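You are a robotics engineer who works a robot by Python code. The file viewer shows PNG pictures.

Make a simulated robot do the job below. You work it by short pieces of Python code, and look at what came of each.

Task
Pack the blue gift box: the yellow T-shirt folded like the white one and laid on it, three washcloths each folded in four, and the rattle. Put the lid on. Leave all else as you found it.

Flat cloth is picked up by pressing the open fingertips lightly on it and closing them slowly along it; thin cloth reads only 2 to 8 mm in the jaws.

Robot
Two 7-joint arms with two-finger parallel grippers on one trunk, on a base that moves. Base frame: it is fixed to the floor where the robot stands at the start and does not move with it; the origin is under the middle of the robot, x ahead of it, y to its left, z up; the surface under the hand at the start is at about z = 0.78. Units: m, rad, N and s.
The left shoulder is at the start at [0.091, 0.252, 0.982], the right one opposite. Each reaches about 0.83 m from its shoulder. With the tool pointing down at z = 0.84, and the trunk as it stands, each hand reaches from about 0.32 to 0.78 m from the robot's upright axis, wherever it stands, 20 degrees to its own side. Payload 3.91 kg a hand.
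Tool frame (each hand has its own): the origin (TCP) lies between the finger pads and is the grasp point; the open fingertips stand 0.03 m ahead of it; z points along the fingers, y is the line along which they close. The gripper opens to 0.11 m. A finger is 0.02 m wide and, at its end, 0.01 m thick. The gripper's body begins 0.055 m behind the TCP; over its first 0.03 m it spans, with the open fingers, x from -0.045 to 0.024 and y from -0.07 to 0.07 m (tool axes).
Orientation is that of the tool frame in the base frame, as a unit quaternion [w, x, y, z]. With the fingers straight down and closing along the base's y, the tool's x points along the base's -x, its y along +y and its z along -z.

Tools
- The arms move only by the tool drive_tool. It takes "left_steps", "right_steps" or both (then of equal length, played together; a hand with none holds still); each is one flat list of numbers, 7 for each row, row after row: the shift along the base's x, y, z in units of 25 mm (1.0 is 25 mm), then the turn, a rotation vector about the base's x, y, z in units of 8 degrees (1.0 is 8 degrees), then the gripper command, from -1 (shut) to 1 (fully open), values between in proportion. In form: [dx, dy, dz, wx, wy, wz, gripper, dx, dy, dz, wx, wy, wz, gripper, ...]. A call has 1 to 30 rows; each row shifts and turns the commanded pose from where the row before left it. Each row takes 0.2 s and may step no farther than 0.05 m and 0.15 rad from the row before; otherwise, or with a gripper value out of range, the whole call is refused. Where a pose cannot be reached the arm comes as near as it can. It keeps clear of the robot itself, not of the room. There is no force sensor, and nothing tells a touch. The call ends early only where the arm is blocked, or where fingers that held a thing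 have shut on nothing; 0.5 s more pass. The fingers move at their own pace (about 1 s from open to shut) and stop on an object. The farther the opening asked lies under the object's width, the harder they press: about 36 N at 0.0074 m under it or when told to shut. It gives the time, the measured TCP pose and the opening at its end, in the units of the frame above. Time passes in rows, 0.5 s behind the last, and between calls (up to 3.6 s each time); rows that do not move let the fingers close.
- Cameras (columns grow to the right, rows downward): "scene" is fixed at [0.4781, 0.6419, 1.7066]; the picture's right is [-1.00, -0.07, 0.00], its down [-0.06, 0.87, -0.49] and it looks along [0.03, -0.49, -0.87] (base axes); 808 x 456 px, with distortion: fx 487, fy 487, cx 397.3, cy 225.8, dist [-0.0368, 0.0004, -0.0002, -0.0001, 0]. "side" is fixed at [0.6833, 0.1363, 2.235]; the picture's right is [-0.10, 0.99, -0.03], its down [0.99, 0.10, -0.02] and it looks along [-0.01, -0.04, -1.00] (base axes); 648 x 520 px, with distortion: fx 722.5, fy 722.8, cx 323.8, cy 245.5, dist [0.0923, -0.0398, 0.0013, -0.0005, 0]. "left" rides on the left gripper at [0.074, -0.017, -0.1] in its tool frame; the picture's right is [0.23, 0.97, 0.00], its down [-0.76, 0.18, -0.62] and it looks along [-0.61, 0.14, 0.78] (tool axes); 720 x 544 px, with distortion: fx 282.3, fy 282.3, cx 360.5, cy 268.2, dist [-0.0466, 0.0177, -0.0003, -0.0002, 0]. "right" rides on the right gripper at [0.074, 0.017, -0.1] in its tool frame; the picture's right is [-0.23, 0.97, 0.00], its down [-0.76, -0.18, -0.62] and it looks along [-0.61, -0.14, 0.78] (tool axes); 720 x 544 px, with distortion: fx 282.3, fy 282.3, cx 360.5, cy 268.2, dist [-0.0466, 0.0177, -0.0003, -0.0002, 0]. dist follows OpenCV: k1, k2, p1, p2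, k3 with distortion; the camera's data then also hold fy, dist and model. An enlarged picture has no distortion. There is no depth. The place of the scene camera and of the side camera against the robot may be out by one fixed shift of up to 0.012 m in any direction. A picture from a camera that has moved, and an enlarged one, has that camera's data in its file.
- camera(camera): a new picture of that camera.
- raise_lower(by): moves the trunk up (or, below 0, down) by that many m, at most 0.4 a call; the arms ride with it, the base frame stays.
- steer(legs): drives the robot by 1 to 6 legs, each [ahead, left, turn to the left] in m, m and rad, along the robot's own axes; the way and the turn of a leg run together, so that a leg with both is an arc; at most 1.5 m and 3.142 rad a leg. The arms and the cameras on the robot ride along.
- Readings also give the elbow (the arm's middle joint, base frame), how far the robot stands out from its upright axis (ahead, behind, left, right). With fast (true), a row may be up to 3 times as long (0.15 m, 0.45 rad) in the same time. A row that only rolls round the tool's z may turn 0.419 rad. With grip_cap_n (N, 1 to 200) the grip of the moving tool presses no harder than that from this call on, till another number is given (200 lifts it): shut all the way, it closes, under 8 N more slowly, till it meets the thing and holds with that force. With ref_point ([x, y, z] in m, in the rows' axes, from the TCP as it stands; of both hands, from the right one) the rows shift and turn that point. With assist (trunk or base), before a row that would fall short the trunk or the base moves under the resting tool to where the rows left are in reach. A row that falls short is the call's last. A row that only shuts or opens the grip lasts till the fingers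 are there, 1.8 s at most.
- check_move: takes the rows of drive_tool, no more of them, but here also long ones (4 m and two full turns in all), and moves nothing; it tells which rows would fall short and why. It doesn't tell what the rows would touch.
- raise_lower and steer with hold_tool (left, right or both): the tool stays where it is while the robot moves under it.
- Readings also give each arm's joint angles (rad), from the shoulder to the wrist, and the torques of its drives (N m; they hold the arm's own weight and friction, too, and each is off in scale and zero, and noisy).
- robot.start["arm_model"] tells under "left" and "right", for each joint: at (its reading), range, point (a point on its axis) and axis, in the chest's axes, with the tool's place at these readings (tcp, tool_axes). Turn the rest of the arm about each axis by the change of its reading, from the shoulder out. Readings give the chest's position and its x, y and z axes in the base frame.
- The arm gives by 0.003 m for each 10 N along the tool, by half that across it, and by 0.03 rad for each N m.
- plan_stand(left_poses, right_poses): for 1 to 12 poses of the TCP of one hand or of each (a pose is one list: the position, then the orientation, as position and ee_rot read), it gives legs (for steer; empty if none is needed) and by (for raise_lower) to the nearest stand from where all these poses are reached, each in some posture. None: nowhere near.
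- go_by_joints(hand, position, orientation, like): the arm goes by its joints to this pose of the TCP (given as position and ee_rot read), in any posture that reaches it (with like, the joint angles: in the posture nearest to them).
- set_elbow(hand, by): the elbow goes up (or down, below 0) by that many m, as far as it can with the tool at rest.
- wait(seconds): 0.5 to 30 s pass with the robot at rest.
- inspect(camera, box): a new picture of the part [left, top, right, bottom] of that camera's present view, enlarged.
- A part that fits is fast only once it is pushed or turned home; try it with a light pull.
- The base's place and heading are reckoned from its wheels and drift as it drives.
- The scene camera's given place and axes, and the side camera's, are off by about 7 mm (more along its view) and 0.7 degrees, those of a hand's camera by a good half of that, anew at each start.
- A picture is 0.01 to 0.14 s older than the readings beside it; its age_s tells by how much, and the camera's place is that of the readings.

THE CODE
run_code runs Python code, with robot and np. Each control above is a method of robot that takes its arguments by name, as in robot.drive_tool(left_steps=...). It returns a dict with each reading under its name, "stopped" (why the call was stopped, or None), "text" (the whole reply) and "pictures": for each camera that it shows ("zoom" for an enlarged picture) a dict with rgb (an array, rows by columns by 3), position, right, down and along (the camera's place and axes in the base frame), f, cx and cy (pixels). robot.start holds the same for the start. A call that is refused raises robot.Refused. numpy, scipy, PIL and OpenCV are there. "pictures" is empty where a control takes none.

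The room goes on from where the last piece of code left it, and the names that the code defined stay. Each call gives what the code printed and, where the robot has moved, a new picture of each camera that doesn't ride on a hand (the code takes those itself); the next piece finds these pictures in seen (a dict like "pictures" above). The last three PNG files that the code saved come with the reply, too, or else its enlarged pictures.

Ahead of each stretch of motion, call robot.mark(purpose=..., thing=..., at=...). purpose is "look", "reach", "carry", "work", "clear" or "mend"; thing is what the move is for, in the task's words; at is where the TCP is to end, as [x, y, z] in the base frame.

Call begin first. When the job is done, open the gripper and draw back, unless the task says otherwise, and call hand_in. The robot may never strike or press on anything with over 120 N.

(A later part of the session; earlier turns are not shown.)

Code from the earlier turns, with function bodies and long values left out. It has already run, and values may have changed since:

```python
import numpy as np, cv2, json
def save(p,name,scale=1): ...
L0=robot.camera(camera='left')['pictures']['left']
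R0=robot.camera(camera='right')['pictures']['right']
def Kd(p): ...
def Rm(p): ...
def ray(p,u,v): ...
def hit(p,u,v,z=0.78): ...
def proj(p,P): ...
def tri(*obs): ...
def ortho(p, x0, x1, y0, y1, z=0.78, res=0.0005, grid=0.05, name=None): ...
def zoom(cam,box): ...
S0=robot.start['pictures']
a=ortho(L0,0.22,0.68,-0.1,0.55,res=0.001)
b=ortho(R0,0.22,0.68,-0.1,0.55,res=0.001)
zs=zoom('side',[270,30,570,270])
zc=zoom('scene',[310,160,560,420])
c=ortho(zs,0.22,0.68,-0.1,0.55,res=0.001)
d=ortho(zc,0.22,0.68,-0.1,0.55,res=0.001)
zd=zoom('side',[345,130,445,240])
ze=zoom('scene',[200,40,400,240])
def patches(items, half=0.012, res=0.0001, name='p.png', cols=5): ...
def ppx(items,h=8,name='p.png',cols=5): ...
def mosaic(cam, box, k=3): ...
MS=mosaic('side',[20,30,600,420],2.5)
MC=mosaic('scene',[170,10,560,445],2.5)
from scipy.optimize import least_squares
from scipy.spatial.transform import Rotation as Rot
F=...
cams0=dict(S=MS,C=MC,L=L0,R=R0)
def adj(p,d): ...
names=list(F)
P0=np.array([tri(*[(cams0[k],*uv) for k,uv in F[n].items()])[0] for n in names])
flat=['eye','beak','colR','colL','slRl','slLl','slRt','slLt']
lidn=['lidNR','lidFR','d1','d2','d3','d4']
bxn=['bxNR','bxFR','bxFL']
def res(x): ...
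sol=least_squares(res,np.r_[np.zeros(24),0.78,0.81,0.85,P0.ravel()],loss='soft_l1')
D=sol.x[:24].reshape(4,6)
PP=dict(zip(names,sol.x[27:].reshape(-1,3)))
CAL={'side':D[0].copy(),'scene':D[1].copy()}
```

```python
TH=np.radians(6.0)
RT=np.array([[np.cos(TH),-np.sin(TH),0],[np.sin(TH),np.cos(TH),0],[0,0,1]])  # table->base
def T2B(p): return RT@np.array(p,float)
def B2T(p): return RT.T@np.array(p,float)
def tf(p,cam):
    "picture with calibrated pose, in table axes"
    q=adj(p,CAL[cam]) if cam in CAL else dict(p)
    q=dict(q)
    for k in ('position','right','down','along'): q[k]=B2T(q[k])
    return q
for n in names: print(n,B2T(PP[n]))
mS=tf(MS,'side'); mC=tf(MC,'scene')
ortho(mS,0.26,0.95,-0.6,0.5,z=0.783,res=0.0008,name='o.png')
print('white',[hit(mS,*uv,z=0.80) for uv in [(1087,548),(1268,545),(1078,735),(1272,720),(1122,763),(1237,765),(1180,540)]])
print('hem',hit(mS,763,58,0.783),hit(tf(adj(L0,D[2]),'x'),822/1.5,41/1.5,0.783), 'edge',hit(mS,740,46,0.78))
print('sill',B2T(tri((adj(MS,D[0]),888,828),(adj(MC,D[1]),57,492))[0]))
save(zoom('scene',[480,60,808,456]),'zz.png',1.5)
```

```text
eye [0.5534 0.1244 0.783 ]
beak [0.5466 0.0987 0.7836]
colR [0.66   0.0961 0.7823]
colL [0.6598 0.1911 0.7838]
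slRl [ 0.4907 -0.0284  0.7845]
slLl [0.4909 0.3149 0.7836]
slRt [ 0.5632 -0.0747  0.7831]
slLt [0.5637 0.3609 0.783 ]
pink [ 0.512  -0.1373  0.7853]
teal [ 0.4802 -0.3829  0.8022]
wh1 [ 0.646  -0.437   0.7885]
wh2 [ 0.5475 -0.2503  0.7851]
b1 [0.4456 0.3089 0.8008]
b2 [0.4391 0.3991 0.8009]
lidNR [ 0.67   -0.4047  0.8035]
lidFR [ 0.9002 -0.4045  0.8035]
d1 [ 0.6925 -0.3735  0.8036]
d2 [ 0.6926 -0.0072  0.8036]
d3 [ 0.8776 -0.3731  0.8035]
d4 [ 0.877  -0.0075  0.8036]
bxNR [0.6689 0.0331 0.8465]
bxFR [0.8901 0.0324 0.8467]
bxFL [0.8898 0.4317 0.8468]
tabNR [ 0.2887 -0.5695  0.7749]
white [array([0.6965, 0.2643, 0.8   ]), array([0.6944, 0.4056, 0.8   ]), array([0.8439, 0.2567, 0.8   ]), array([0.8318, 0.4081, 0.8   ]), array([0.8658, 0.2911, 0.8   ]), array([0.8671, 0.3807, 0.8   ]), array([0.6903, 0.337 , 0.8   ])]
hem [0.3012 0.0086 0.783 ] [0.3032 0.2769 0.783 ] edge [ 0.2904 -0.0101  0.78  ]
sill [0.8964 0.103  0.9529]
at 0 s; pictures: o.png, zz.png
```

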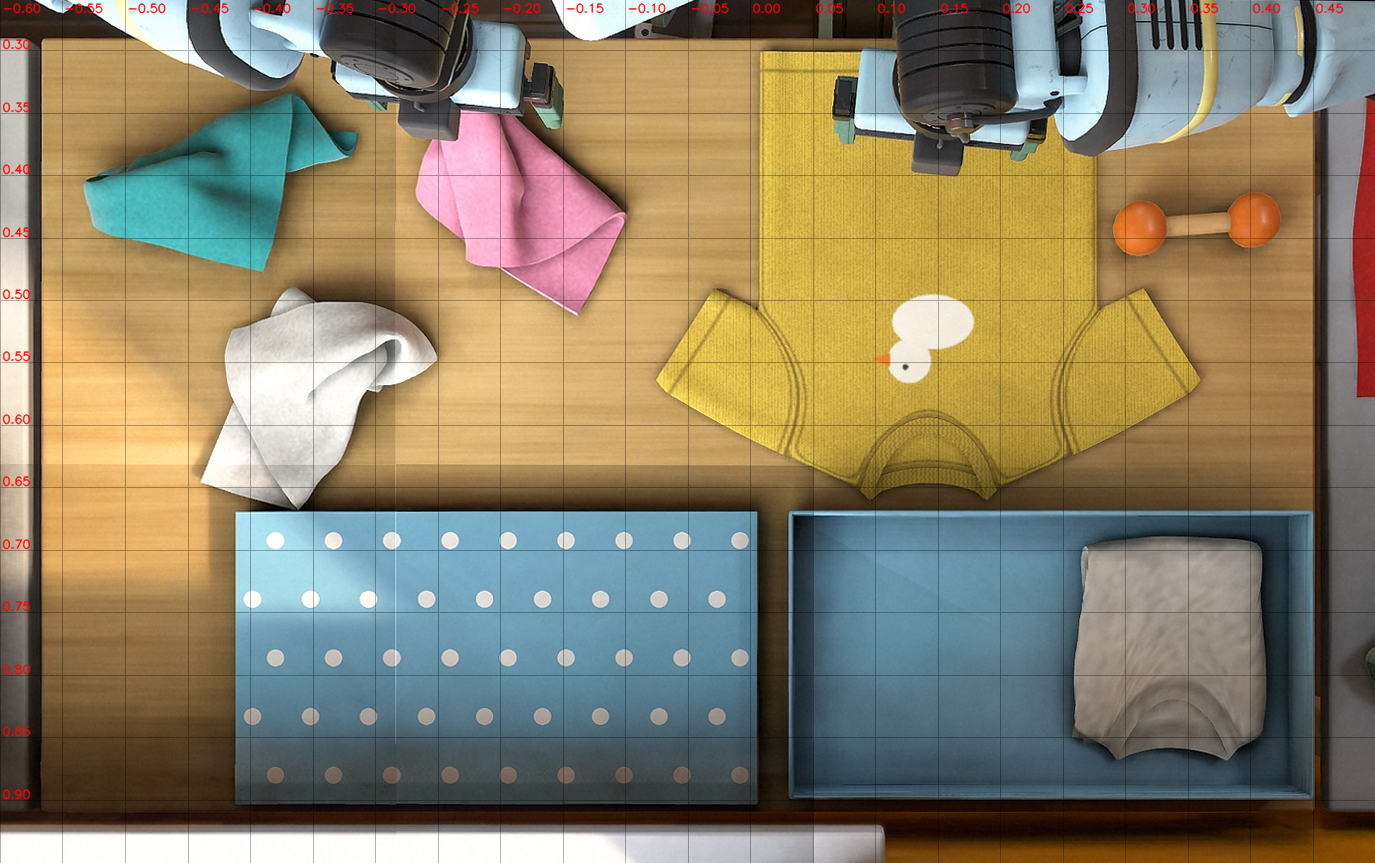

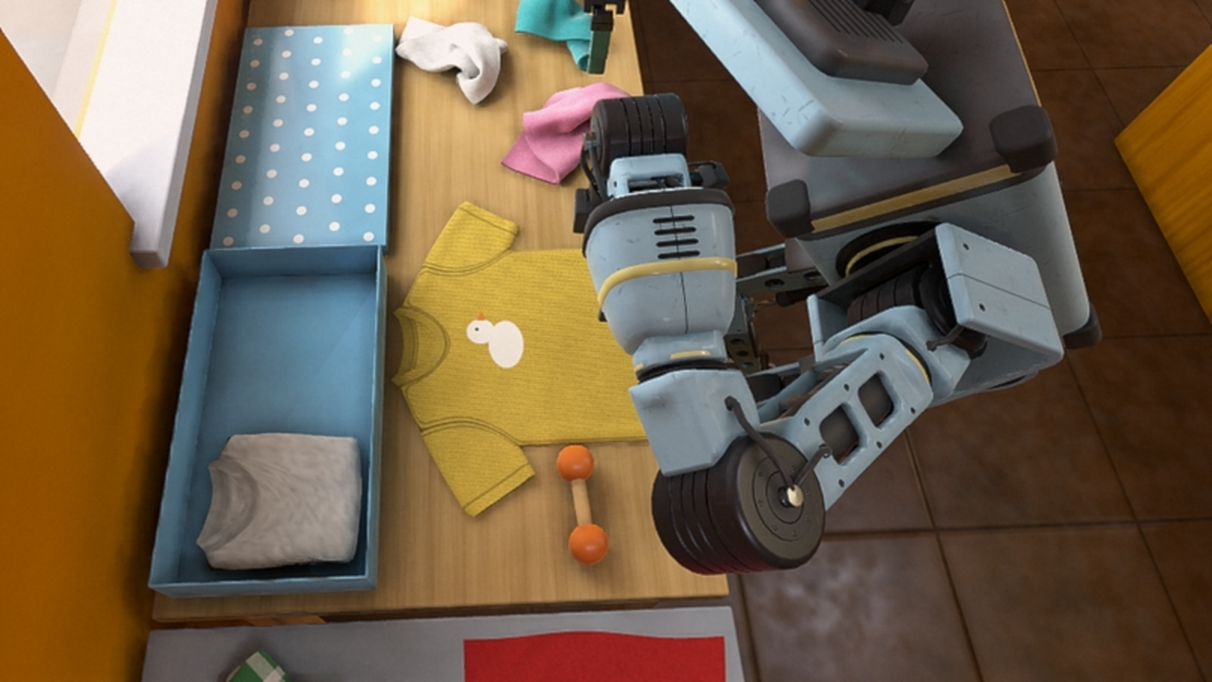

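```python
AM=robot.start['arm_model']
def fk(hand,q,full=False):
    m=AM[hand]; R=np.eye(3); t=np.zeros(3); pts=[]; axs=[]
    for i in range(7):
        p=R@np.array(m['point'][i])+t; a=R@np.array(m['axis'][i]); a/=np.linalg.norm(a)
        pts.append(p); axs.append(a)
        Ri=Rot.from_rotvec(a*(q[i]-m['at'][i])).as_matrix()
        R=Ri@R; t=Ri@(t-p)+p
    P=R@np.array(m['tcp'])+t; Q=R@np.array(m['tool_axes']).T
    return (P,Q,np.array(pts),np.array(axs)) if full else (P,Q)
def chest(r):
    return np.array(r['chest position']),np.array(r['chest axes']).T
cp,cR=chest(robot.start)
print(cR)
for h in ('left','right'):
    P,Q,pts,axs=fk(h,AM[h]['at'],True)
    print(h,cp+cR@P, cp+cR.T@P); print(cp+pts@cR.T); print(cp+pts@cR)
R0m=np.array([[-1,0,0],[0,1,0],[0,0,-1.]])
def ori(yaw=0,fwd=0,side=0):
    "tool in table axes: yaw about own axis (deg, + = ccw from above), then fingers leaned to +u by fwd, to +v by side"
    return Rot.from_rotvec(np.radians([side,-fwd,0])).as_matrix()@Rot.from_euler('z',yaw,degrees=True).as_matrix()@R0m
def q_of(R): x,y,z,w=Rot.from_matrix(R).as_quat(); return [w,x,y,z]
def R_of(q): return Rot.from_quat([q[1],q[2],q[3],q[0]]).as_matrix()
def pose(p,R): return list(map(float,T2B(p)))+list(map(float,q_of(RT@R)))
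def ps(l=None,r=None):
    kw={}
    if l: kw['left_poses']=[pose(*a) for a in l]
    if r: kw['right_poses']=[pose(*a) for a in r]
    print(robot.plan_stand(**kw)['text'])
ps([([0.62,0.243,0.81],ori(-90)),([0.62,0.205,1.15],ori(-90,20)),([0.34,0.205,0.81],ori(-90))],[([0.62,0.043,0.81],ori(-90)),([0.62,0.005,1.15],ori(-90,20)),([0.34,0.005,0.81],ori(-90))])
ps([([0.78,0.40,0.84],ori(0))],[([0.78,0.27,0.84],ori(0))])
ps([([0.78,0.44,0.86],ori(0))],[([0.78,0.02,0.86],ori(0))])
ps([([0.85,0.44,0.86],ori(0))],[([0.85,0.02,0.86],ori(0))])
```

```text
[[ 0.8017  0.      0.5977]
 [ 0.      1.      0.    ]
 [-0.5977  0.      0.8017]]
left [0.3913 0.1793 0.9754] [0.1834 0.1793 1.2914]
[[0.0914 0.182  0.982 ]
 [0.0914 0.252  0.982 ]
 [0.1533 0.3239 1.0131]
 [0.3155 0.471  1.0981]
 [0.3568 0.3823 1.1295]
 [0.3906 0.1793 1.1654]
 [0.3908 0.1793 1.1104]]
[[0.0914 0.182  1.006 ]
 [0.0914 0.252  1.006 ]
 [0.0793 0.3239 1.0741]
 [0.0442 0.471  1.2539]
 [0.0259 0.3823 1.3023]
 [0.0012 0.1793 1.345 ]
 [0.0539 0.1793 1.3295]]
right [ 0.4094 -0.1443  1.0042] [ 0.161  -0.1443  1.317 ]
[[ 0.0914 -0.182   0.982 ]
 [ 0.0914 -0.252   0.982 ]
 [ 0.1606 -0.3138  1.0191]
 [ 0.3365 -0.4346  1.1172]
 [ 0.3771 -0.3468  1.152 ]
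 [ 0.4104 -0.1449  1.1941]
 [ 0.4101 -0.1447  1.1391]]
[[ 0.0914 -0.182   1.006 ]
 [ 0.0914 -0.252   1.006 ]
 [ 0.0757 -0.3138  1.0828]
 [ 0.0318 -0.4346  1.2795]
 [ 0.0102 -0.3468  1.3283]
 [-0.0207 -0.1449  1.3722]
 [ 0.0319 -0.1447  1.3562]]
legs: [[0.15, 0.075, 0.0], [0.0, 0.0, 0.262]]
by: 0.2
legs: None
by: None
legs: [[0.225, 0.075, 0.0], [0.0, 0.0, 0.262]]
by: 0.1
legs: [[0.225, 0.075, 0.0], [0.0, 0.0, 0.262]]
by: 0.1
at 0 s; pictures: scene, side
```

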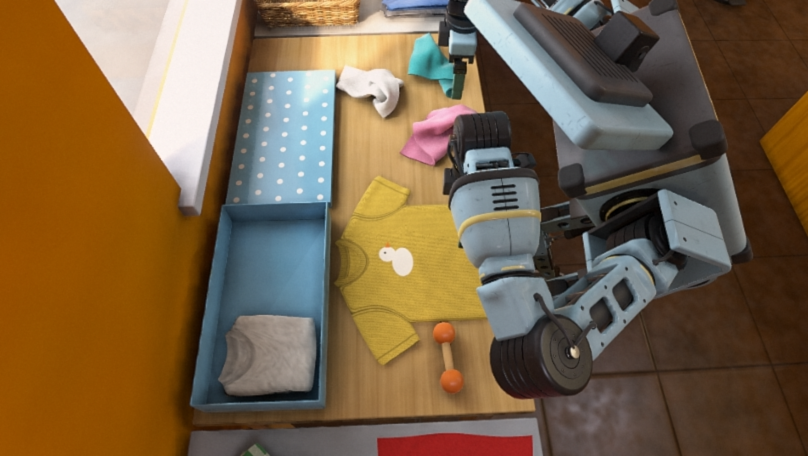

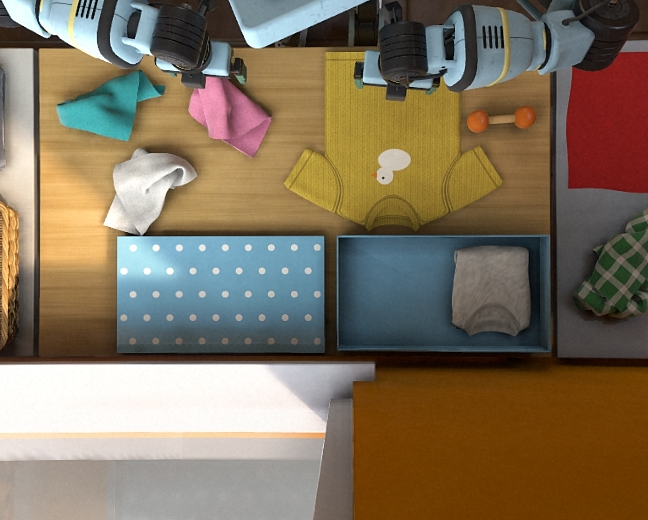

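```python
def gam(p,g=0.6): return (255*(p['rgb']/255.)**g).astype(np.uint8)
zz=zoom('scene',[480,150,680,330]); save(gam(zz),'zz.png',1.5)
zy=zoom('side',[200,0,400,90]); save(gam(zy),'zy.png',1.8)
zx=zoom('scene',[170,380,570,456]); save(gam(zx),'zx.png',1.5)
```

```text
at 0 s; pictures: zz.png, zy.png, zx.png
```

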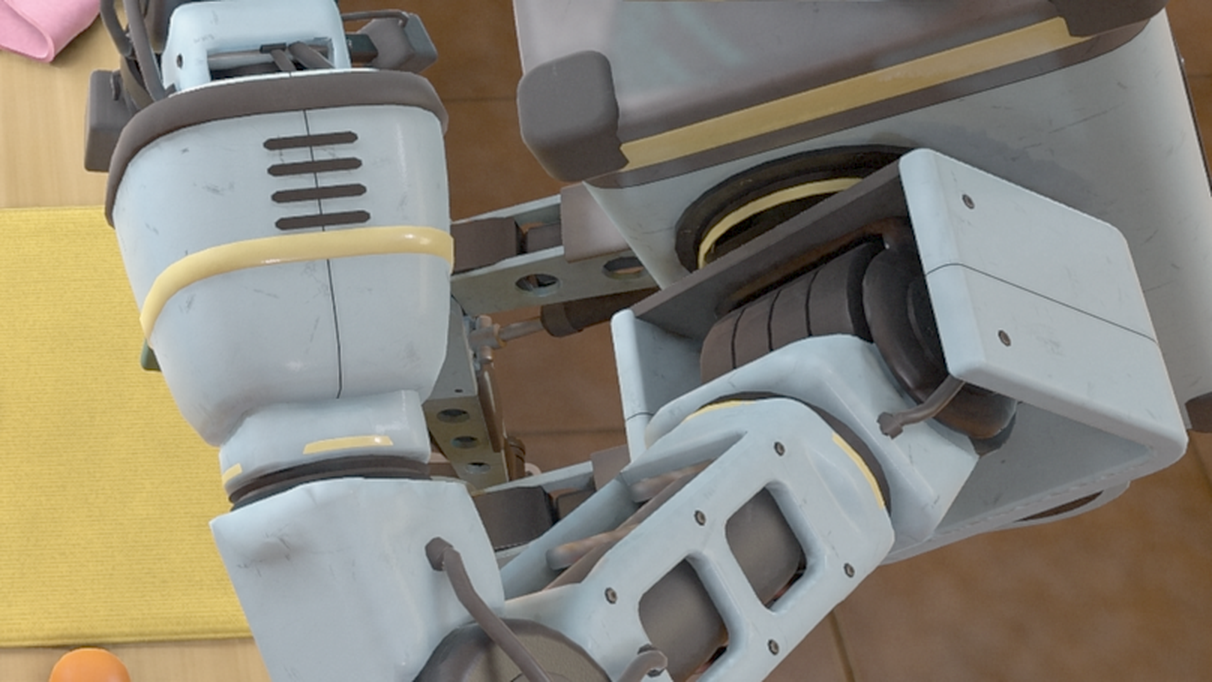

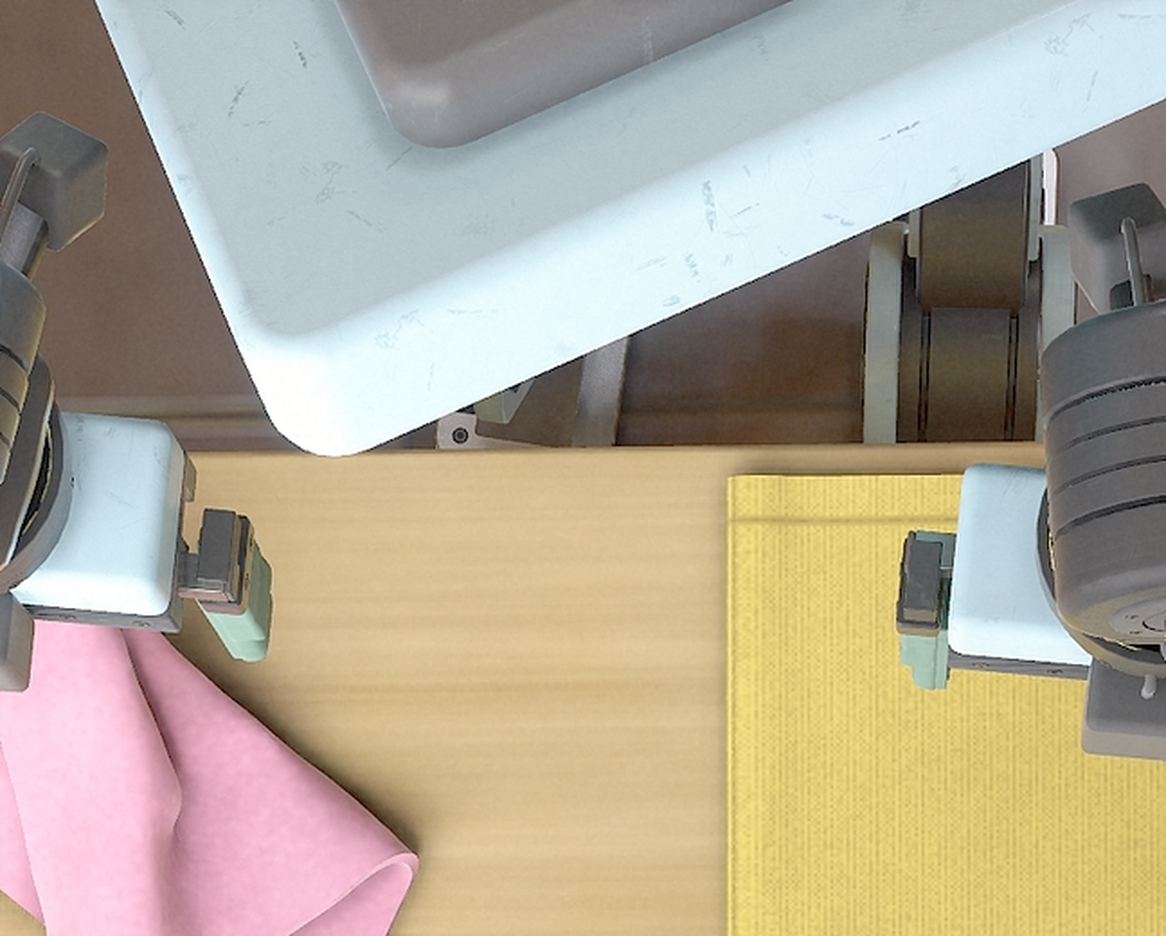

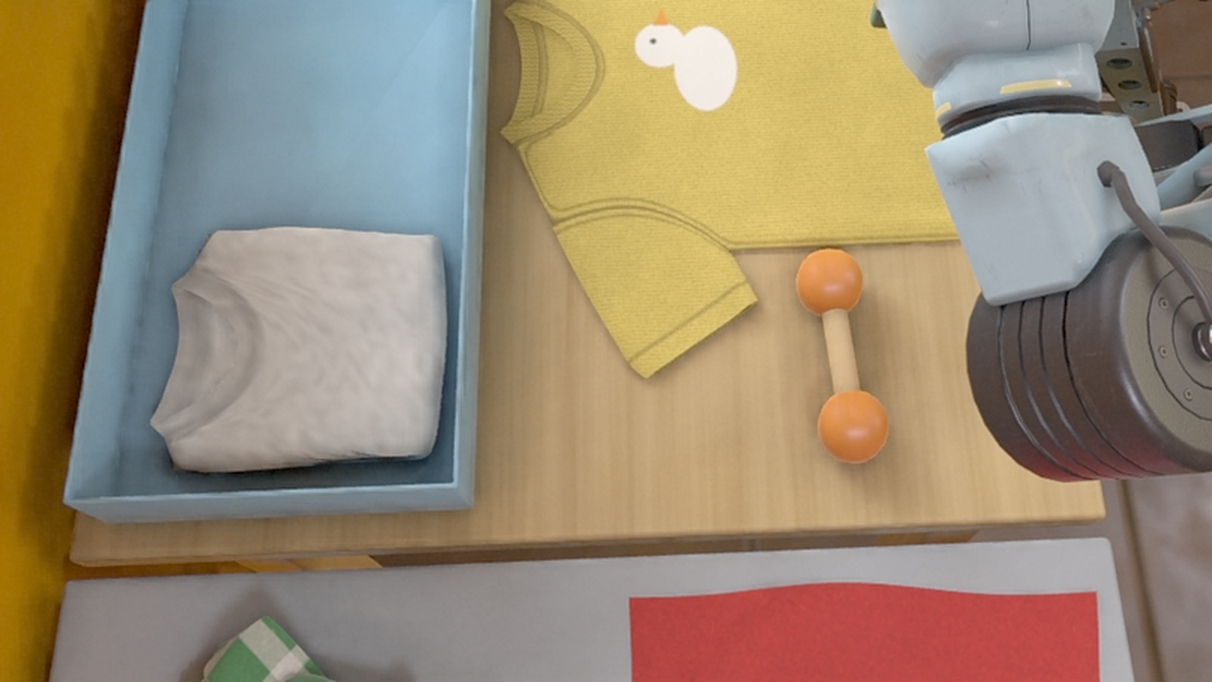

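```python
from scipy.spatial.transform import Slerp
ST={'r':robot.start}
def rd(r):
    if 'left_position' in r: ST['r']=r
    return r
CMD={}
def sync(r=None,hands=('left','right')):
    r=r or ST['r']
    for h in hands:
        g=CMD[h][2] if h in CMD else 0.11
        CMD[h]=(B2T(r[h+'_position']),RT.T@R_of(r[h+'_ee_rot']),g)
sync()
def g2c(w): return float(np.clip(w/0.055-1,-1,1))
def rows_from(start,seq):
    out=[];p,R,g=start
    for (p2,R2,g2) in seq:
        out+=list(T2B(np.array(p2)-p)/0.025)+list(T2B(Rot.from_matrix(R2@R.T).as_rotvec())/np.radians(8))+[g2c(g2)]
        p,R=np.array(p2),R2
    return [float(x) for x in out]
def virt(seq,base):
    # express table-frame poses for a robot standing at base=(u,v,heading deg) as poses for the robot where it stands
    x,y,hd=ST['r']['robot x, y, heading']
    Rb=Rot.from_euler('z',np.radians(base[2]) if len(base)>2 else 0).as_matrix(); Rn=RT.T@Rot.from_euler('z',hd).as_matrix(); pn=B2T([x,y,0])
    dz=base[3] if len(base)>3 else 0
    return [(pn+Rn@Rb.T@(np.array(p)-[base[0],base[1],dz]),Rn@Rb.T@R,g) for p,R,g in seq]
def chk(l=None,r=None,base=None,show=True):
    kw={}
    for h,s in (('left',l),('right',r)):
        if s:
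            s=[(np.array(a[0],float),a[1],a[2] if len(a)>2 else 0.04) for a in s]
            if base is not None: s=virt(s,base)
            kw[h+'_steps']=rows_from(CMD[h],s)
    o=robot.check_move(**kw)
    if show: print(o['text'])
    return o
c=0.105
o=chk([([0.61,0.248,0.86],ori(-90)),([0.61,0.248,0.81],ori(-90)),([0.58,0.23,1.0],ori(-90,10)),([0.62,0.21,1.15],ori(-90,30)),([0.48,0.21,0.98],ori(-90,25)),([0.34,0.21,0.81],ori(-90,20))],
    [([0.61,0.038,0.86],ori(-90)),([0.61,0.038,0.81],ori(-90)),([0.58,0.02,1.0],ori(-90,10)),([0.62,0.0,1.15],ori(-90,30)),([0.48,0.0,0.98],ori(-90,25)),([0.34,0.0,0.81],ori(-90,20))],base=(0,0.12,0))
print({k:v for k,v in o.items() if k not in('text','pictures')})
```

```text
left hand would fall short: row 6 (row 6: joint 4 at its end (1 is at the shoulder); short by 0.016 m and 0.0 rad; the last pose is in reach with the trunk moved by 0.05 m; with assist the robot looks for a place from which the rows are in reach)
right hand would fall short: row 6 (row 6: joint 4 at its end (1 is at the shoulder); short by 0.051 m and 0.017 rad; the last pose is in reach with the trunk moved by 0.1 m; with assist the robot looks for a place from which the rows are in reach)
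{'stopped': None, 'left hand would fall short': 'row 6 (row 6: joint 4 at its end (1 is at the shoulder); short by 0.016 m and 0.0 rad; the last pose is in reach with the trunk moved by 0.05 m; with assist the robot looks for a place from which the rows are in reach)', 'right hand would fall short': 'row 6 (row 6: joint 4 at its end (1 is at the shoulder); short by 0.051 m and 0.017 rad; the last pose is in reach with the trunk moved by 0.1 m; with assist the robot looks for a place from which the rows are in reach)'}
at 0 s; pictures: scene, side
```

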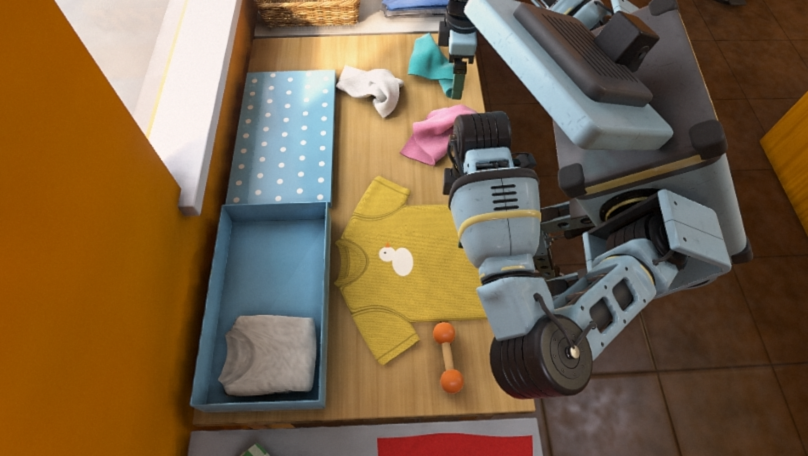

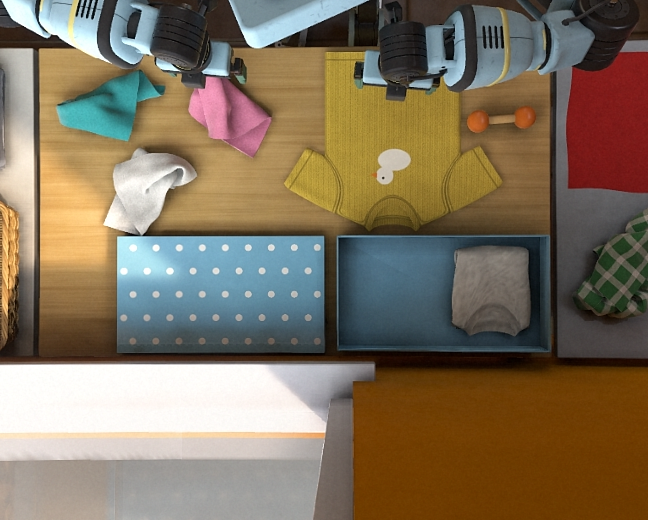

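```python
def wd(hand,q4):
    q=list(AM[hand]['at']);q[3]=q4;_,_,pts,_=fk(hand,q,True);return np.linalg.norm(pts[5]-pts[1])
print([round(wd('left',a),3) for a in (0.035,0.3,0.6,1,2,2.513)])
B=(-0.04,0.11,0)
print('flip');chk([([0.61,0.248,0.86],ori(-90)),([0.61,0.248,0.81],ori(-90)),([0.58,0.23,1.0],ori(-90,10)),([0.62,0.21,1.15],ori(-90,30)),([0.48,0.21,0.98],ori(-90,25)),([0.34,0.21,0.81],ori(-90,15))],
    [([0.61,0.038,0.86],ori(-90)),([0.61,0.038,0.81],ori(-90)),([0.58,0.02,1.0],ori(-90,10)),([0.62,0.0,1.15],ori(-90,30)),([0.48,0.0,0.98],ori(-90,25)),([0.34,0.0,0.81],ori(-90,15))],base=B)
print('overlap test');chk([([0.5,0.14,0.86],ori(0))],[([0.5,0.08,0.86],ori(0))],base=B)
print('left flap');chk([([0.63,c+0.115,0.86],ori(0)),([0.63,c+0.115,0.81],ori(0)),([0.63,c+0.075,0.85],ori(0)),([0.63,c+0.035,0.82],ori(0,0,15))],
  [([0.41,c+0.185,0.86],ori(0)),([0.41,c+0.185,0.81],ori(0)),([0.41,c+0.075,0.91],ori(0)),([0.41,c-0.035,0.82],ori(0,0,25))],base=B)
print('right flap');chk(r=[([0.63,c-0.115,0.86],ori(0)),([0.63,c-0.115,0.81],ori(0)),([0.63,c-0.075,0.85],ori(0)),([0.63,c-0.035,0.82],ori(0,0,-15))],
  l=[([0.41,c-0.185,0.86],ori(0)),([0.41,c-0.185,0.81],ori(0)),([0.41,c-0.075,0.91],ori(0)),([0.41,c+0.035,0.82],ori(0,0,-25))],base=B)
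```

```text
[np.float64(0.641), np.float64(0.642), np.float64(0.629), np.float64(0.591), np.float64(0.397), np.float64(0.256)]
flip
every row is in reach
overlap test
left hand would fall short: row 1 (row 1: the arm would meet the other arm; short by 0.021 m and 0.0 rad; another posture of the arm reaches the last pose; with assist the robot looks for a place from which the rows are in reach)
right hand would fall short: row 1 (row 1: the arm would meet the other arm; short by 0.011 m and 0.0 rad; another posture of the arm reaches the last pose; with assist the robot looks for a place from which the rows are in reach)
left flap
left hand would fall short: row 4 (row 4: the arm would meet the robot's body; short by 0.006 m and 0.035 rad; the last pose is in reach with the trunk moved by -0.05 m; with assist the robot looks for a place from which the rows are in reach)
right hand would fall short: row 1, 2 (row 1: the arm would meet the robot's body; short by 0.049 m and 0.0 rad; another posture of the arm reaches the last pose; with assist the robot looks for a place from which the rows are in reach)
right flap
left hand would fall short: row 1, 2 (row 1: the arm would meet the robot's body; short by 0.055 m and 0.0 rad; another posture of the arm reaches the last pose; with assist the robot looks for a place from which the rows are in reach)
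at 0 s; pictures: scene, side
```

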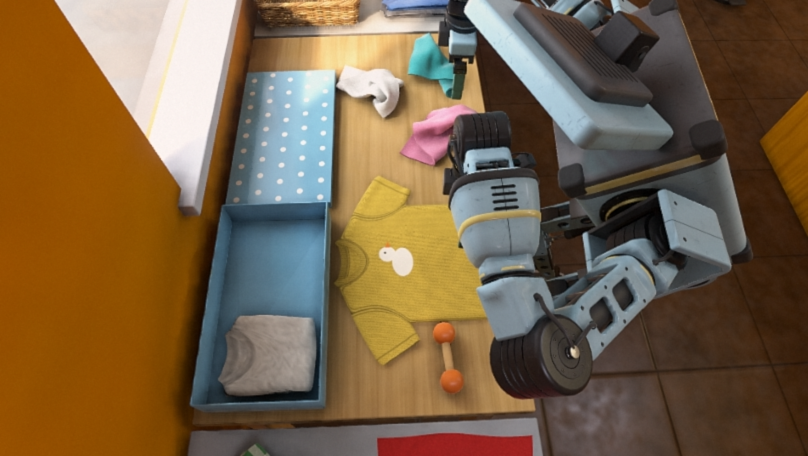

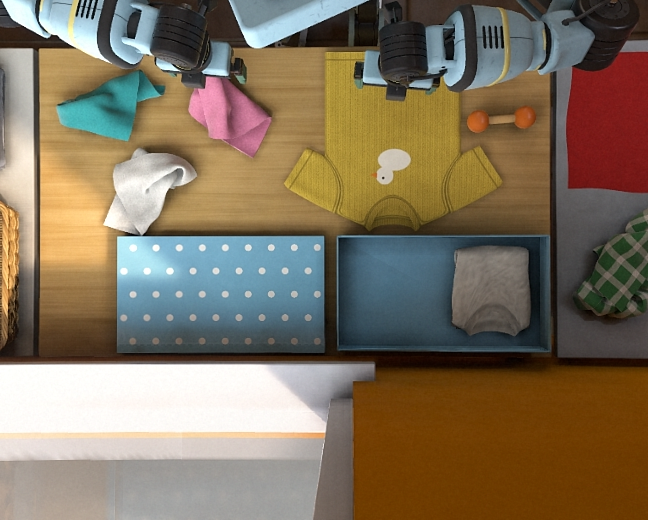

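```python
import time
def short(o):
    t=o['text']
    if t.startswith('every row'): return 'OK'
    import re
    return ' | '.join(l[0]+':'+re.sub(r'; (another|the last|with assist).*','',l.split('short: ',1)[1]) for l in t.split('\n') if 'fall short' in l)
def flap(s,far,B,fl=10,uf=0.615,un=0.40):
    farp=[([uf,c+s*0.112,0.87],ori(0,fl)),([uf,c+s*0.112,0.81],ori(0,fl)),([uf,c+s*0.075,0.85],ori(0,fl)),([uf,c+s*0.035,0.82],ori(0,fl,s*15))]
    nearp=[([un,c+s*0.19,0.87],ori(0)),([un,c+s*0.19,0.81],ori(0)),([un,c+s*0.075,0.91],ori(0)),([un,c-s*0.04,0.82],ori(0,0,s*15))]
    return short(chk(l=farp if far=='l' else nearp,r=nearp if far=='l' else farp,base=B,show=False))
t=time.time()
for B in [(0,c,12),(0,c,20),(0,c+0.05,0),(0,c+0.1,0),(0,c+0.05,10),(-0.04,c+0.1,0),(-0.04,c+0.15,-10),(-0.04,c+0.25,-25)]:
    for far in 'lr': print(B,far,flap(1,far,B))
print(time.time()-t)
```

```text
(0, 0.105, 12) l l:row 4 (row 4: the arm would meet the robot's body; short by 0.02 m and 0.105 rad; no clear posture reaches the last pose from here; it does with the base 0.1 m ahead and 0.0 to the left; it does with the tool turned by [-0.244, 0.052, -0.052] rad about the base axes
(0, 0.105, 12) r l:row 4 (row 4: the arm would meet the robot's body; short by 0.012 m and 0.017 rad
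(0, 0.105, 20) l l:row 1, 4 (row 1: the arm would meet the other arm; short by 0.037 m and 0.035 rad; no clear posture reaches the last pose from here; it does with the base 0.0 m ahead and -0.1 to the left; it does with the tool turned by [-0.454, -0.209, -0.157] rad about the base axes | r:row 1 (row 1: the arm would meet the other arm; short by 0.046 m and 0.052 rad
(0, 0.105, 20) r l:row 4 (row 4: the arm would meet the robot's body; short by 0.078 m and 0.14 rad; no clear posture reaches the last pose from here; it does with the base -0.071 m ahead and -0.071 to the left and the trunk moved by 0.15; it does with the tool turned by [-0.471, -0.209, -0.087] rad about the base axes
(0, 0.155, 0) l OK
(0, 0.155, 0) r OK
(0, 0.20500000000000002, 0) l l:row 4 (row 4: the arm would meet the robot's body; short by 0.011 m and 0.052 rad; no clear posture reaches the last pose from here; it does with the base 0.1 m ahead and 0.0 to the left; it does with the tool turned by [-0.262, 0.0, -0.052] rad about the base axes
(0, 0.20500000000000002, 0) r l:row 4 (row 4: the arm would meet the robot's body; short by 0.046 m and 0.087 rad; no clear posture reaches the last pose from here; it does with the base -0.071 m ahead and -0.071 to the left; it does with the tool turned by [-0.367, 0.349, 0.105] rad about the base axes
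(0, 0.155, 10) l l:row 4 (row 4: the arm would meet the robot's body; short by 0.037 m and 0.192 rad; no clear posture reaches the last pose from here; it does with the base 0.0 m ahead and -0.1 to the left; it does with the tool turned by [-0.209, -0.14, -0.087] rad about the base axes
(0, 0.155, 10) r l:row 4 (row 4: the arm would meet the robot's body; short by 0.061 m and 0.105 rad; no clear posture reaches the last pose from here; it does with the base -0.071 m ahead and -0.071 to the left and the trunk moved by 0.15
(-0.04, 0.20500000000000002, 0) l l:row 4 (row 4: the arm would meet the robot's body; short by 0.028 m and 0.14 rad; no clear posture reaches the last pose from here; it does with the base 0.1 m ahead and 0.0 to the left; it does with the tool turned by [0.017, -0.506, -0.14] rad about the base axes
(-0.04, 0.20500000000000002, 0) r l:row 4 (row 4: the arm would meet the robot's body; short by 0.046 m and 0.087 rad; no clear posture reaches the last pose from here; it does with the base -0.071 m ahead and -0.071 to the left; it does with the tool turned by [-0.367, 0.349, 0.105] rad about the base axes
(-0.04, 0.255, -10) l l:row 4 (row 4: the arm would meet the robot's body; short by 0.003 m and 0.017 rad
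(-0.04, 0.255, -10) r l:row 4 (row 4: the arm would meet the other arm; short by 0.061 m and 0.105 rad | r:row 1 (row 1: the arm would meet the robot's body; short by 0.01 m and 0.0 rad
(-0.04, 0.355, -25) l OK
(-0.04, 0.355, -25) r l:row 3 (row 3: the arm would meet the other arm; short by 0.056 m and 0.0 rad | r:row 1, 2, 3, 4 (row 1: the arm would meet the robot's body; short by 0.079 m and 0.087 rad; no clear posture reaches the last pose from here; it does with the base 0.1 m ahead and 0.0 to the left; it does with the tool turned by [0.489, -0.175, -0.035] rad about the base axes
3.846738576889038
at 0 s; pictures: scene, side
```

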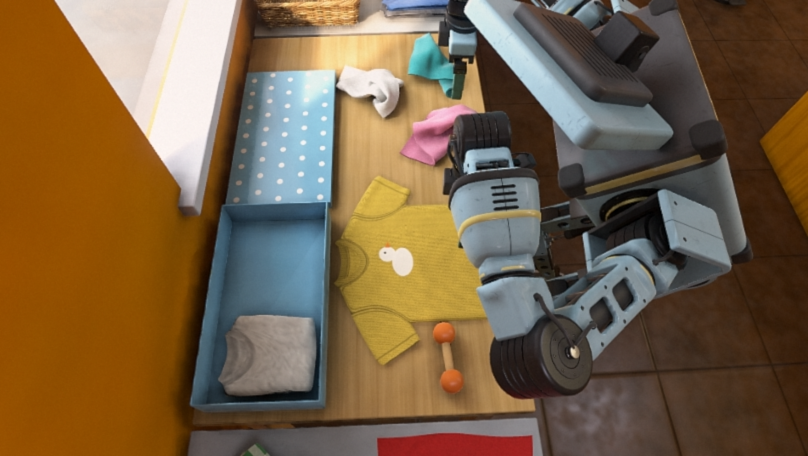

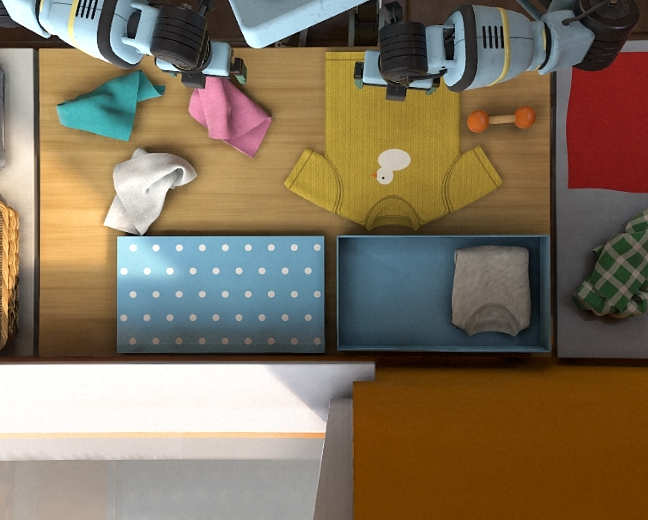

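```python
for B in [(0,c,0),(0.02,c,0),(0,c-0.03,0),(0,c-0.05,0),(-0.01,c-0.05,0)]:
    for far in 'lr':
        for fl in (0,15): print(B,far,fl,flap(-1,far,B,fl)[:150])
B=(0,c-0.05,0)
print('flip',short(chk([([0.61,0.248,0.86],ori(-90)),([0.61,0.248,0.81],ori(-90)),([0.58,0.23,1.0],ori(-90,10)),([0.62,0.21,1.15],ori(-90,30)),([0.48,0.21,0.98],ori(-90,25)),([0.335,0.21,0.81],ori(-90,0))],
    [([0.61,0.038,0.86],ori(-90)),([0.61,0.038,0.81],ori(-90)),([0.58,0.02,1.0],ori(-90,10)),([0.62,0.0,1.15],ori(-90,30)),([0.48,0.0,0.98],ori(-90,25)),([0.335,0.0,0.81],ori(-90,0))],base=B,show=False)))
```

```text
(0, 0.105, 0) l 0 l:row 1, 2, 3 (row 1: the arm would meet the robot's body; short by 0.041 m and 0.0 rad
(0, 0.105, 0) l 15 l:row 1 (row 1: the arm would meet the robot's body; short by 0.012 m and 0.0 rad
(0, 0.105, 0) r 0 l:row 1, 2, 3 (row 1: the arm would meet the robot's body; short by 0.051 m and 0.0 rad
(0, 0.105, 0) r 15 l:row 1, 2, 3 (row 1: the arm would meet the robot's body; short by 0.051 m and 0.0 rad
(0.02, 0.105, 0) l 0 l:row 1, 2, 3 (row 1: the arm would meet the robot's body; short by 0.028 m and 0.0 rad
(0.02, 0.105, 0) l 15 OK
(0.02, 0.105, 0) r 0 l:row 1, 2, 3 (row 1: the arm would meet the robot's body; short by 0.051 m and 0.0 rad
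(0.02, 0.105, 0) r 15 l:row 1, 2, 3 (row 1: the arm would meet the robot's body; short by 0.051 m and 0.0 rad
(0, 0.075, 0) l 0 l:row 1, 2 (row 1: the arm would meet the robot's body; short by 0.015 m and 0.0 rad
(0, 0.075, 0) l 15 OK
(0, 0.075, 0) r 0 l:row 1 (row 1: the arm would meet the robot's body; short by 0.021 m and 0.0 rad
(0, 0.075, 0) r 15 l:row 1 (row 1: the arm would meet the robot's body; short by 0.021 m and 0.0 rad
(0, 0.05499999999999999, 0) l 0 OK
(0, 0.05499999999999999, 0) l 15 OK
(0, 0.05499999999999999, 0) r 0 OK
(0, 0.05499999999999999, 0) r 15 OK
(-0.01, 0.05499999999999999, 0) l 0 l:row 1 (row 1: the arm would meet the robot's body; short by 0.006 m and 0.0 rad
(-0.01, 0.05499999999999999, 0) l 15 OK
(-0.01, 0.05499999999999999, 0) r 0 OK
(-0.01, 0.05499999999999999, 0) r 15 OK
flip r:row 5, 6 (row 5: the arm would meet the robot's body; short by 0.094 m and 0.035 rad
at 0 s; pictures: scene, side
```

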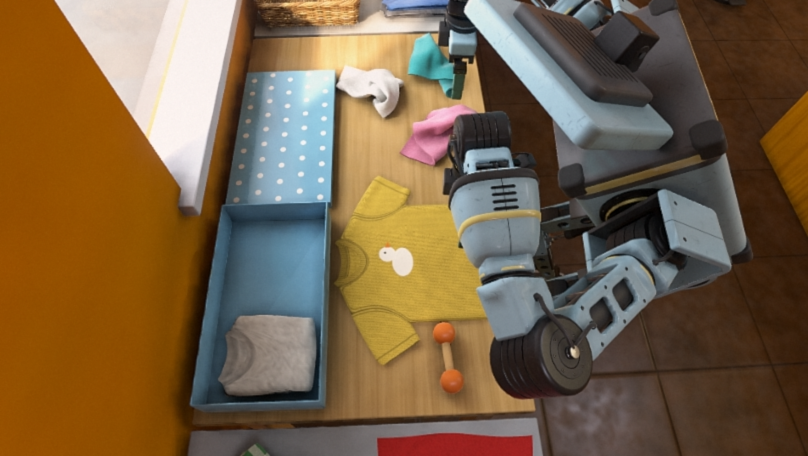

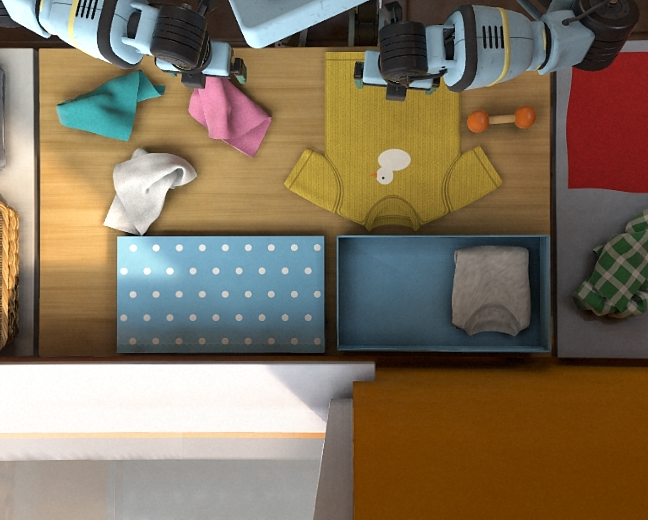

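```python
from scipy.interpolate import PchipInterpolator
def path(start,wps,smooth=True):
    """wps: list of (pos,R,grip,nrows); returns per-row poses on a smooth curve"""
    ts=np.r_[0,np.cumsum([w[3] for w in wps])]
    P=np.array([start[0]]+[np.array(w[0],float) for w in wps]); G=np.array([start[2]]+[w[2] for w in wps])
    sl=Slerp(ts,Rot.from_matrix([start[1]]+[w[1] for w in wps]))
    t=np.arange(1,ts[-1]+1)
    if smooth and len(ts)>2: pp=PchipInterpolator(ts,P)(t)
    else: pp=np.stack([np.interp(t,ts,P[:,i]) for i in range(3)],1)
    Rs=sl(t).as_matrix(); gg=np.interp(t,ts,G)
    return [(pp[i],Rs[i],float(gg[i])) for i in range(len(t))]
def maxstep(start,seq):
    a=[start]+list(seq)
    return max(np.linalg.norm(y[0]-x[0]) for x,y in zip(a,a[1:])),max(Rot.from_matrix(y[1]@x[1].T).magnitude() for x,y in zip(a,a[1:]))
for B in [(0,0.055,0),(0,0.08,0),(-0.02,0.07,0)]:
  for lean in (0,15):
    L=[([0.61,0.248,0.86],ori(-90)),([0.61,0.248,0.81],ori(-90)),([0.61,0.23,1.0],ori(-90,lean/2)),([0.65,0.21,1.12],ori(-90,lean)),([0.58,0.21,1.05],ori(-90,lean)),([0.48,0.21,0.95],ori(-90,lean)),([0.41,0.21,0.88],ori(-90,lean/2)),([0.335,0.21,0.81],ori(-90,0))]
    R=[(np.array(p)-[0,0.21,0],r) for p,r in L]
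    print(B,lean,short(chk(L,R,base=B,show=False)))
```

```text
(0, 0.055, 0) 0 l:row 4 (row 4: joint 6 at its end (1 is at the shoulder); short by 0.02 m and 0.0 rad | r:row 4 (row 4: the arm would meet the robot's body; short by 0.059 m and 0.0 rad
(0, 0.055, 0) 15 OK
(0, 0.08, 0) 0 l:row 4 (row 4: joint 6 at its end (1 is at the shoulder); short by 0.025 m and 0.0 rad | r:row 4 (row 4: joint 6 at its end (1 is at the shoulder); short by 0.044 m and 0.0 rad
(0, 0.08, 0) 15 OK
(-0.02, 0.07, 0) 0 l:row 4 (row 4: joint 6 at its end (1 is at the shoulder); short by 0.047 m and 0.0 rad | r:row 4, 5 (row 4: the arm would meet the robot's body; short by 0.079 m and 0.0 rad
(-0.02, 0.07, 0) 15 r:row 4 (row 4: the arm is stretched; short by 0.01 m and 0.017 rad
at 0 s; pictures: scene, side
```

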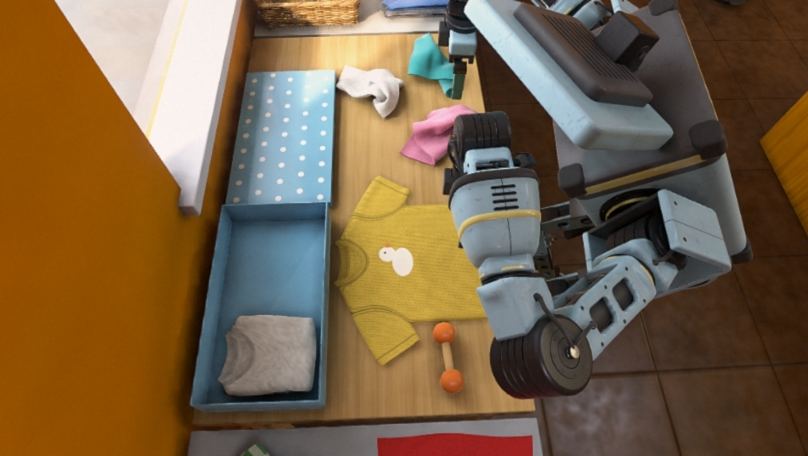

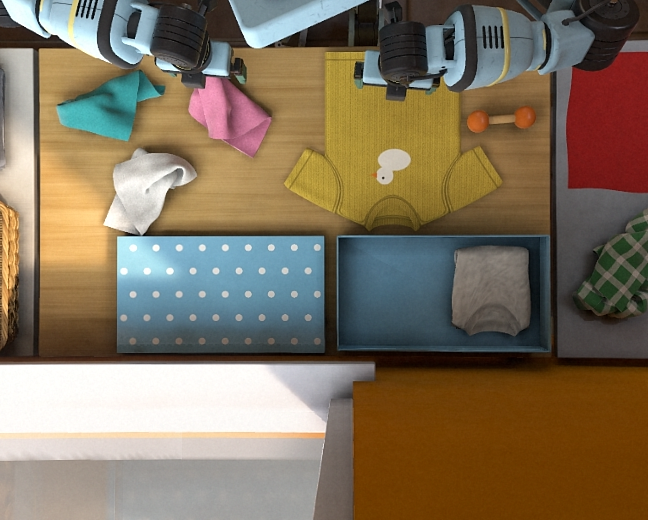

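```python
def mark(purpose,thing,at): robot.mark(purpose=purpose,thing=thing,at=[float(x) for x in T2B(at)])
def basepose():
    x,y,h=ST['r']['robot x, y, heading']; p=B2T([x,y,0]); return np.array([p[0],p[1],np.degrees(h-TH)])
def status(r=None):
    r=r or ST['r']
    for h in ('left','right'):
        p=B2T(r[h+'_position']); e=Rot.from_matrix(RT.T@R_of(r[h+'_ee_rot'])@CMD[h][1].T).as_rotvec()
        print(h[0],'p',p,'err',np.round((p-CMD[h][0])*1000,1),'rot',np.round(np.degrees(e),1),'w',r[h+'_grip_width'],'q',np.round(r[h+'_joint angles'],2),'tq',r[h+'_joint torques'])
    print('base',basepose(),'chest',r['chest position'],'t',r['clock'],'stopped',r['stopped'])
def go_base(u,v,hd=0,**kw):
    b=basepose(); d=np.array([u-b[0],v-b[1]]); dh=np.radians(hd-b[2]); a=np.radians(b[2])+dh/2
    leg=[d[0]*np.cos(a)+d[1]*np.sin(a),-d[0]*np.sin(a)+d[1]*np.cos(a),dh]
    r=rd(robot.steer(legs=[[float(x) for x in leg]],**kw)); sync(); status(); return r
mark('reach','yellow T-shirt',[0.61,0.143,0.81])
r=go_base(0,0.065,0); print(r['text'])
```

```text
l p [0.3883 0.2426 0.9755] err [0. 0. 0.] rot [0. 0. 0.] w 0.11 q [ 2.68  0.8  -1.48  2.15  2.08 -1.74  1.4 ] tq [13.29, -2.09, 6.19, -3.01, 0.06, 0.14, 0.1]
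r p [ 0.4058 -0.081   1.0041] err [0. 0. 0.] rot [0. 0. 0.] w 0.11 q [ 2.7   0.67 -1.46  2.   -1.03  1.77 -1.73] tq [14.07, -1.96, 7.56, -2.79, 0.14, -0.07, 0.08]
base [-0.0029  0.065   0.0161] chest [0.0652, 0.0711, 0.9941] t 1.7 stopped None
clock: 1.7
left_position: [0.3608, 0.2819, 0.9755]
left_ee_rot: [0.002, -0.05, 0.999, 0.0]
left_grip_width: 0.11
left_joint angles: [2.677, 0.805, -1.475, 2.149, 2.08, -1.744, 1.403]
left_joint torques: [13.29, -2.09, 6.19, -3.01, 0.06, 0.14, 0.1]
left_elbow: [0.2559, 0.5641, 1.098]
right_position: [0.412, -0.0381, 1.0041]
right_ee_rot: [-0.003, -0.05, 0.999, 0.002]
right_grip_width: 0.11
right_joint angles: [2.704, 0.667, -1.457, 1.997, -1.03, 1.772, -1.73]
right_joint torques: [14.07, -1.96, 7.56, -2.79, 0.14, -0.07, 0.08]
right_elbow: [0.3689, -0.3339, 1.1171]
trunk travel left (down, up): [-0.241, 0.274]
robot x, y, heading: [-0.0097, 0.0643, 0.105]
stands out: [0.45, 0.32, 0.54, 0.5]
chest position: [0.0652, 0.0711, 0.9941]
chest axes: [[0.7975, 0.0824, -0.5976], [-0.1025, 0.9947, 0.0002], [0.5945, 0.0611, 0.8018]]
at 2 s; pictures: scene, side
```

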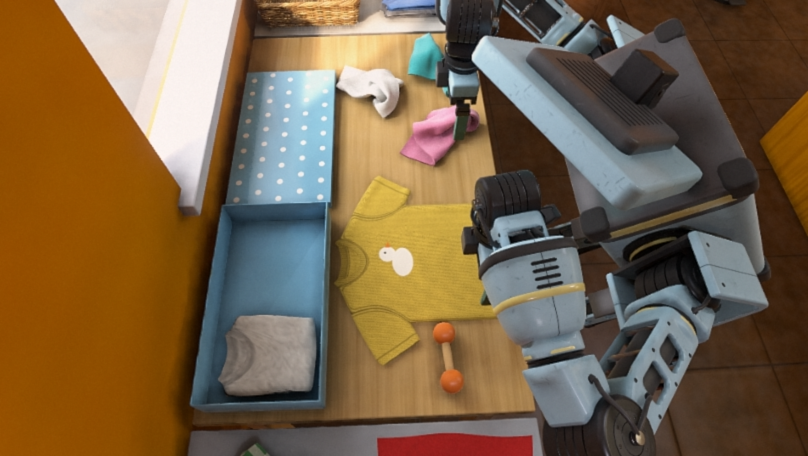

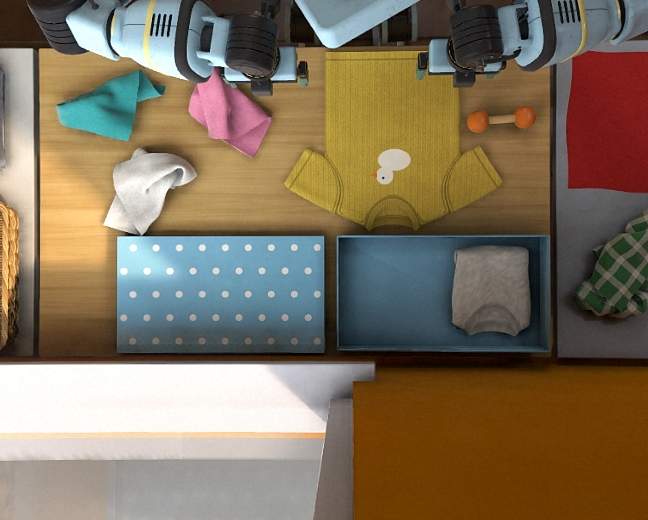

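```python
HP=[]
def cam(h,keep=True):
    p=robot.camera(camera=h)['pictures'][h]; p=dict(p); p['hand']=h
    r=ST['r']; p['tcp']=B2T(r[h+'_position']); p['R']=RT.T@R_of(r[h+'_ee_rot']); p['w']=r[h+'_grip_width']; p['base']=basepose()
    if keep: HP.append(p)
    return p
def run(l=None,r=None,check=True,quiet=False,**kw):
    """l, r: lists of waypoints (pos,R,grip,nrows)"""
    seqs={h:path(CMD[h],w) for h,w in (('left',l),('right',r)) if w}
    return play(seqs,check,quiet,**kw)
def play(seqs,check=True,quiet=False,**kw):
    n=max(len(s) for s in seqs.values())
    for h in seqs:
        seqs[h]=list(seqs[h])+[seqs[h][-1]]*(n-len(seqs[h]))
        ms=maxstep(CMD[h],seqs[h])
        assert kw.get('fast') or (ms[0]<=0.05 and ms[1]<=0.15),(h,ms)
    if check:
        k=int(np.ceil(n/30)); idx=sorted(set(list(range(n-1,-1,-k))))
        o=robot.check_move(**{h+'_steps':rows_from(CMD[h],[s[i] for i in idx]) for h,s in seqs.items()})
        if not o['text'].startswith('every row'):
            print('NOT RUN (stride %d)'%k,o['text']); raise RuntimeError('unreachable')
    for a in range(0,n,30):
        out=rd(robot.drive_tool(**{h+'_steps':rows_from(CMD[h],s[a:a+30]) for h,s in seqs.items()},**kw))
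        for h,s in seqs.items(): CMD[h]=s[a:a+30][-1]
        if out['stopped']:
            print('STOPPED',out['text']); status(); raise RuntimeError('stopped')
    if not quiet: status()
    return out
L1=cam('left');R1=cam('right')
mark('reach','yellow T-shirt',[0.61,0.246,0.81])
o=run([([0.585,0.246,0.91],ori(-75),0.06,10),([0.608,0.246,0.85],ori(-90),0.045,5)],
      [([0.585,0.03,0.915],ori(-75),0.06,10),([0.608,0.040,0.85],ori(-90),0.045,5)])
print(o['text'])
L2=cam('left');R2=cam('right')
save(np.hstack([L2['rgb'],R2['rgb']]),'h.png')
save(np.hstack([L1['rgb'],R1['rgb']]),'h1.png')
```

```text
l p [0.608  0.246  0.8497] err [ 0.  -0.  -0.3] rot [ 0.   0.3 -0.1] w 0.0451 q [ 2.29  0.54 -1.53  1.4   1.63 -1.67 -0.7 ] tq [19.72, 0.29, 7.6, 0.09, -0.05, 0.18, 0.15]
r p [0.6083 0.0402 0.8496] err [ 0.3  0.2 -0.4] rot [-0.2  0.2  0.2] w 0.0451 q [ 2.46  0.11 -1.82  1.13 -1.25  1.48 -0.6 ] tq [21.47, 1.78, 7.43, -1.53, 0.17, -0.1, 0.01]
base [-0.0029  0.0652  0.0161] chest [0.0645, 0.0716, 0.9959] t 5.1 stopped None
clock: 5.1
left_position: [0.579, 0.3082, 0.8497]
left_ee_rot: [-0.002, 0.67, 0.743, -0.002]
left_grip_width: 0.0451
left_joint angles: [2.288, 0.536, -1.527, 1.4, 1.627, -1.669, -0.703]
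left_joint torques: [19.72, 0.29, 7.6, 0.09, -0.05, 0.18, 0.15]
left_elbow: [0.3389, 0.4981, 1.0091]
right_position: [0.6008, 0.1036, 0.8496]
right_ee_rot: [0.0, 0.668, 0.744, -0.002]
right_grip_width: 0.0451
right_joint angles: [2.457, 0.112, -1.824, 1.133, -1.253, 1.484, -0.6]
right_joint torques: [21.47, 1.78, 7.43, -1.53, 0.17, -0.1, 0.01]
right_elbow: [0.4309, -0.1521, 1.0591]
left joints allow a turn about the tool's z of: [2.269, -3.665]
right joints allow a turn about the tool's z of: [3.84, -2.443]
trunk travel left (down, up): [-0.241, 0.274]
robot x, y, heading: [-0.0097, 0.0645, 0.105]
stands out: [0.67, 0.32, 0.47, 0.33]
chest position: [0.0645, 0.0716, 0.9959]
chest axes: [[0.7986, 0.0824, -0.5962], [-0.1026, 0.9947, -0.0001], [0.593, 0.0612, 0.8028]]
at 5 s; pictures: scene, side, h.png, h1.png
```

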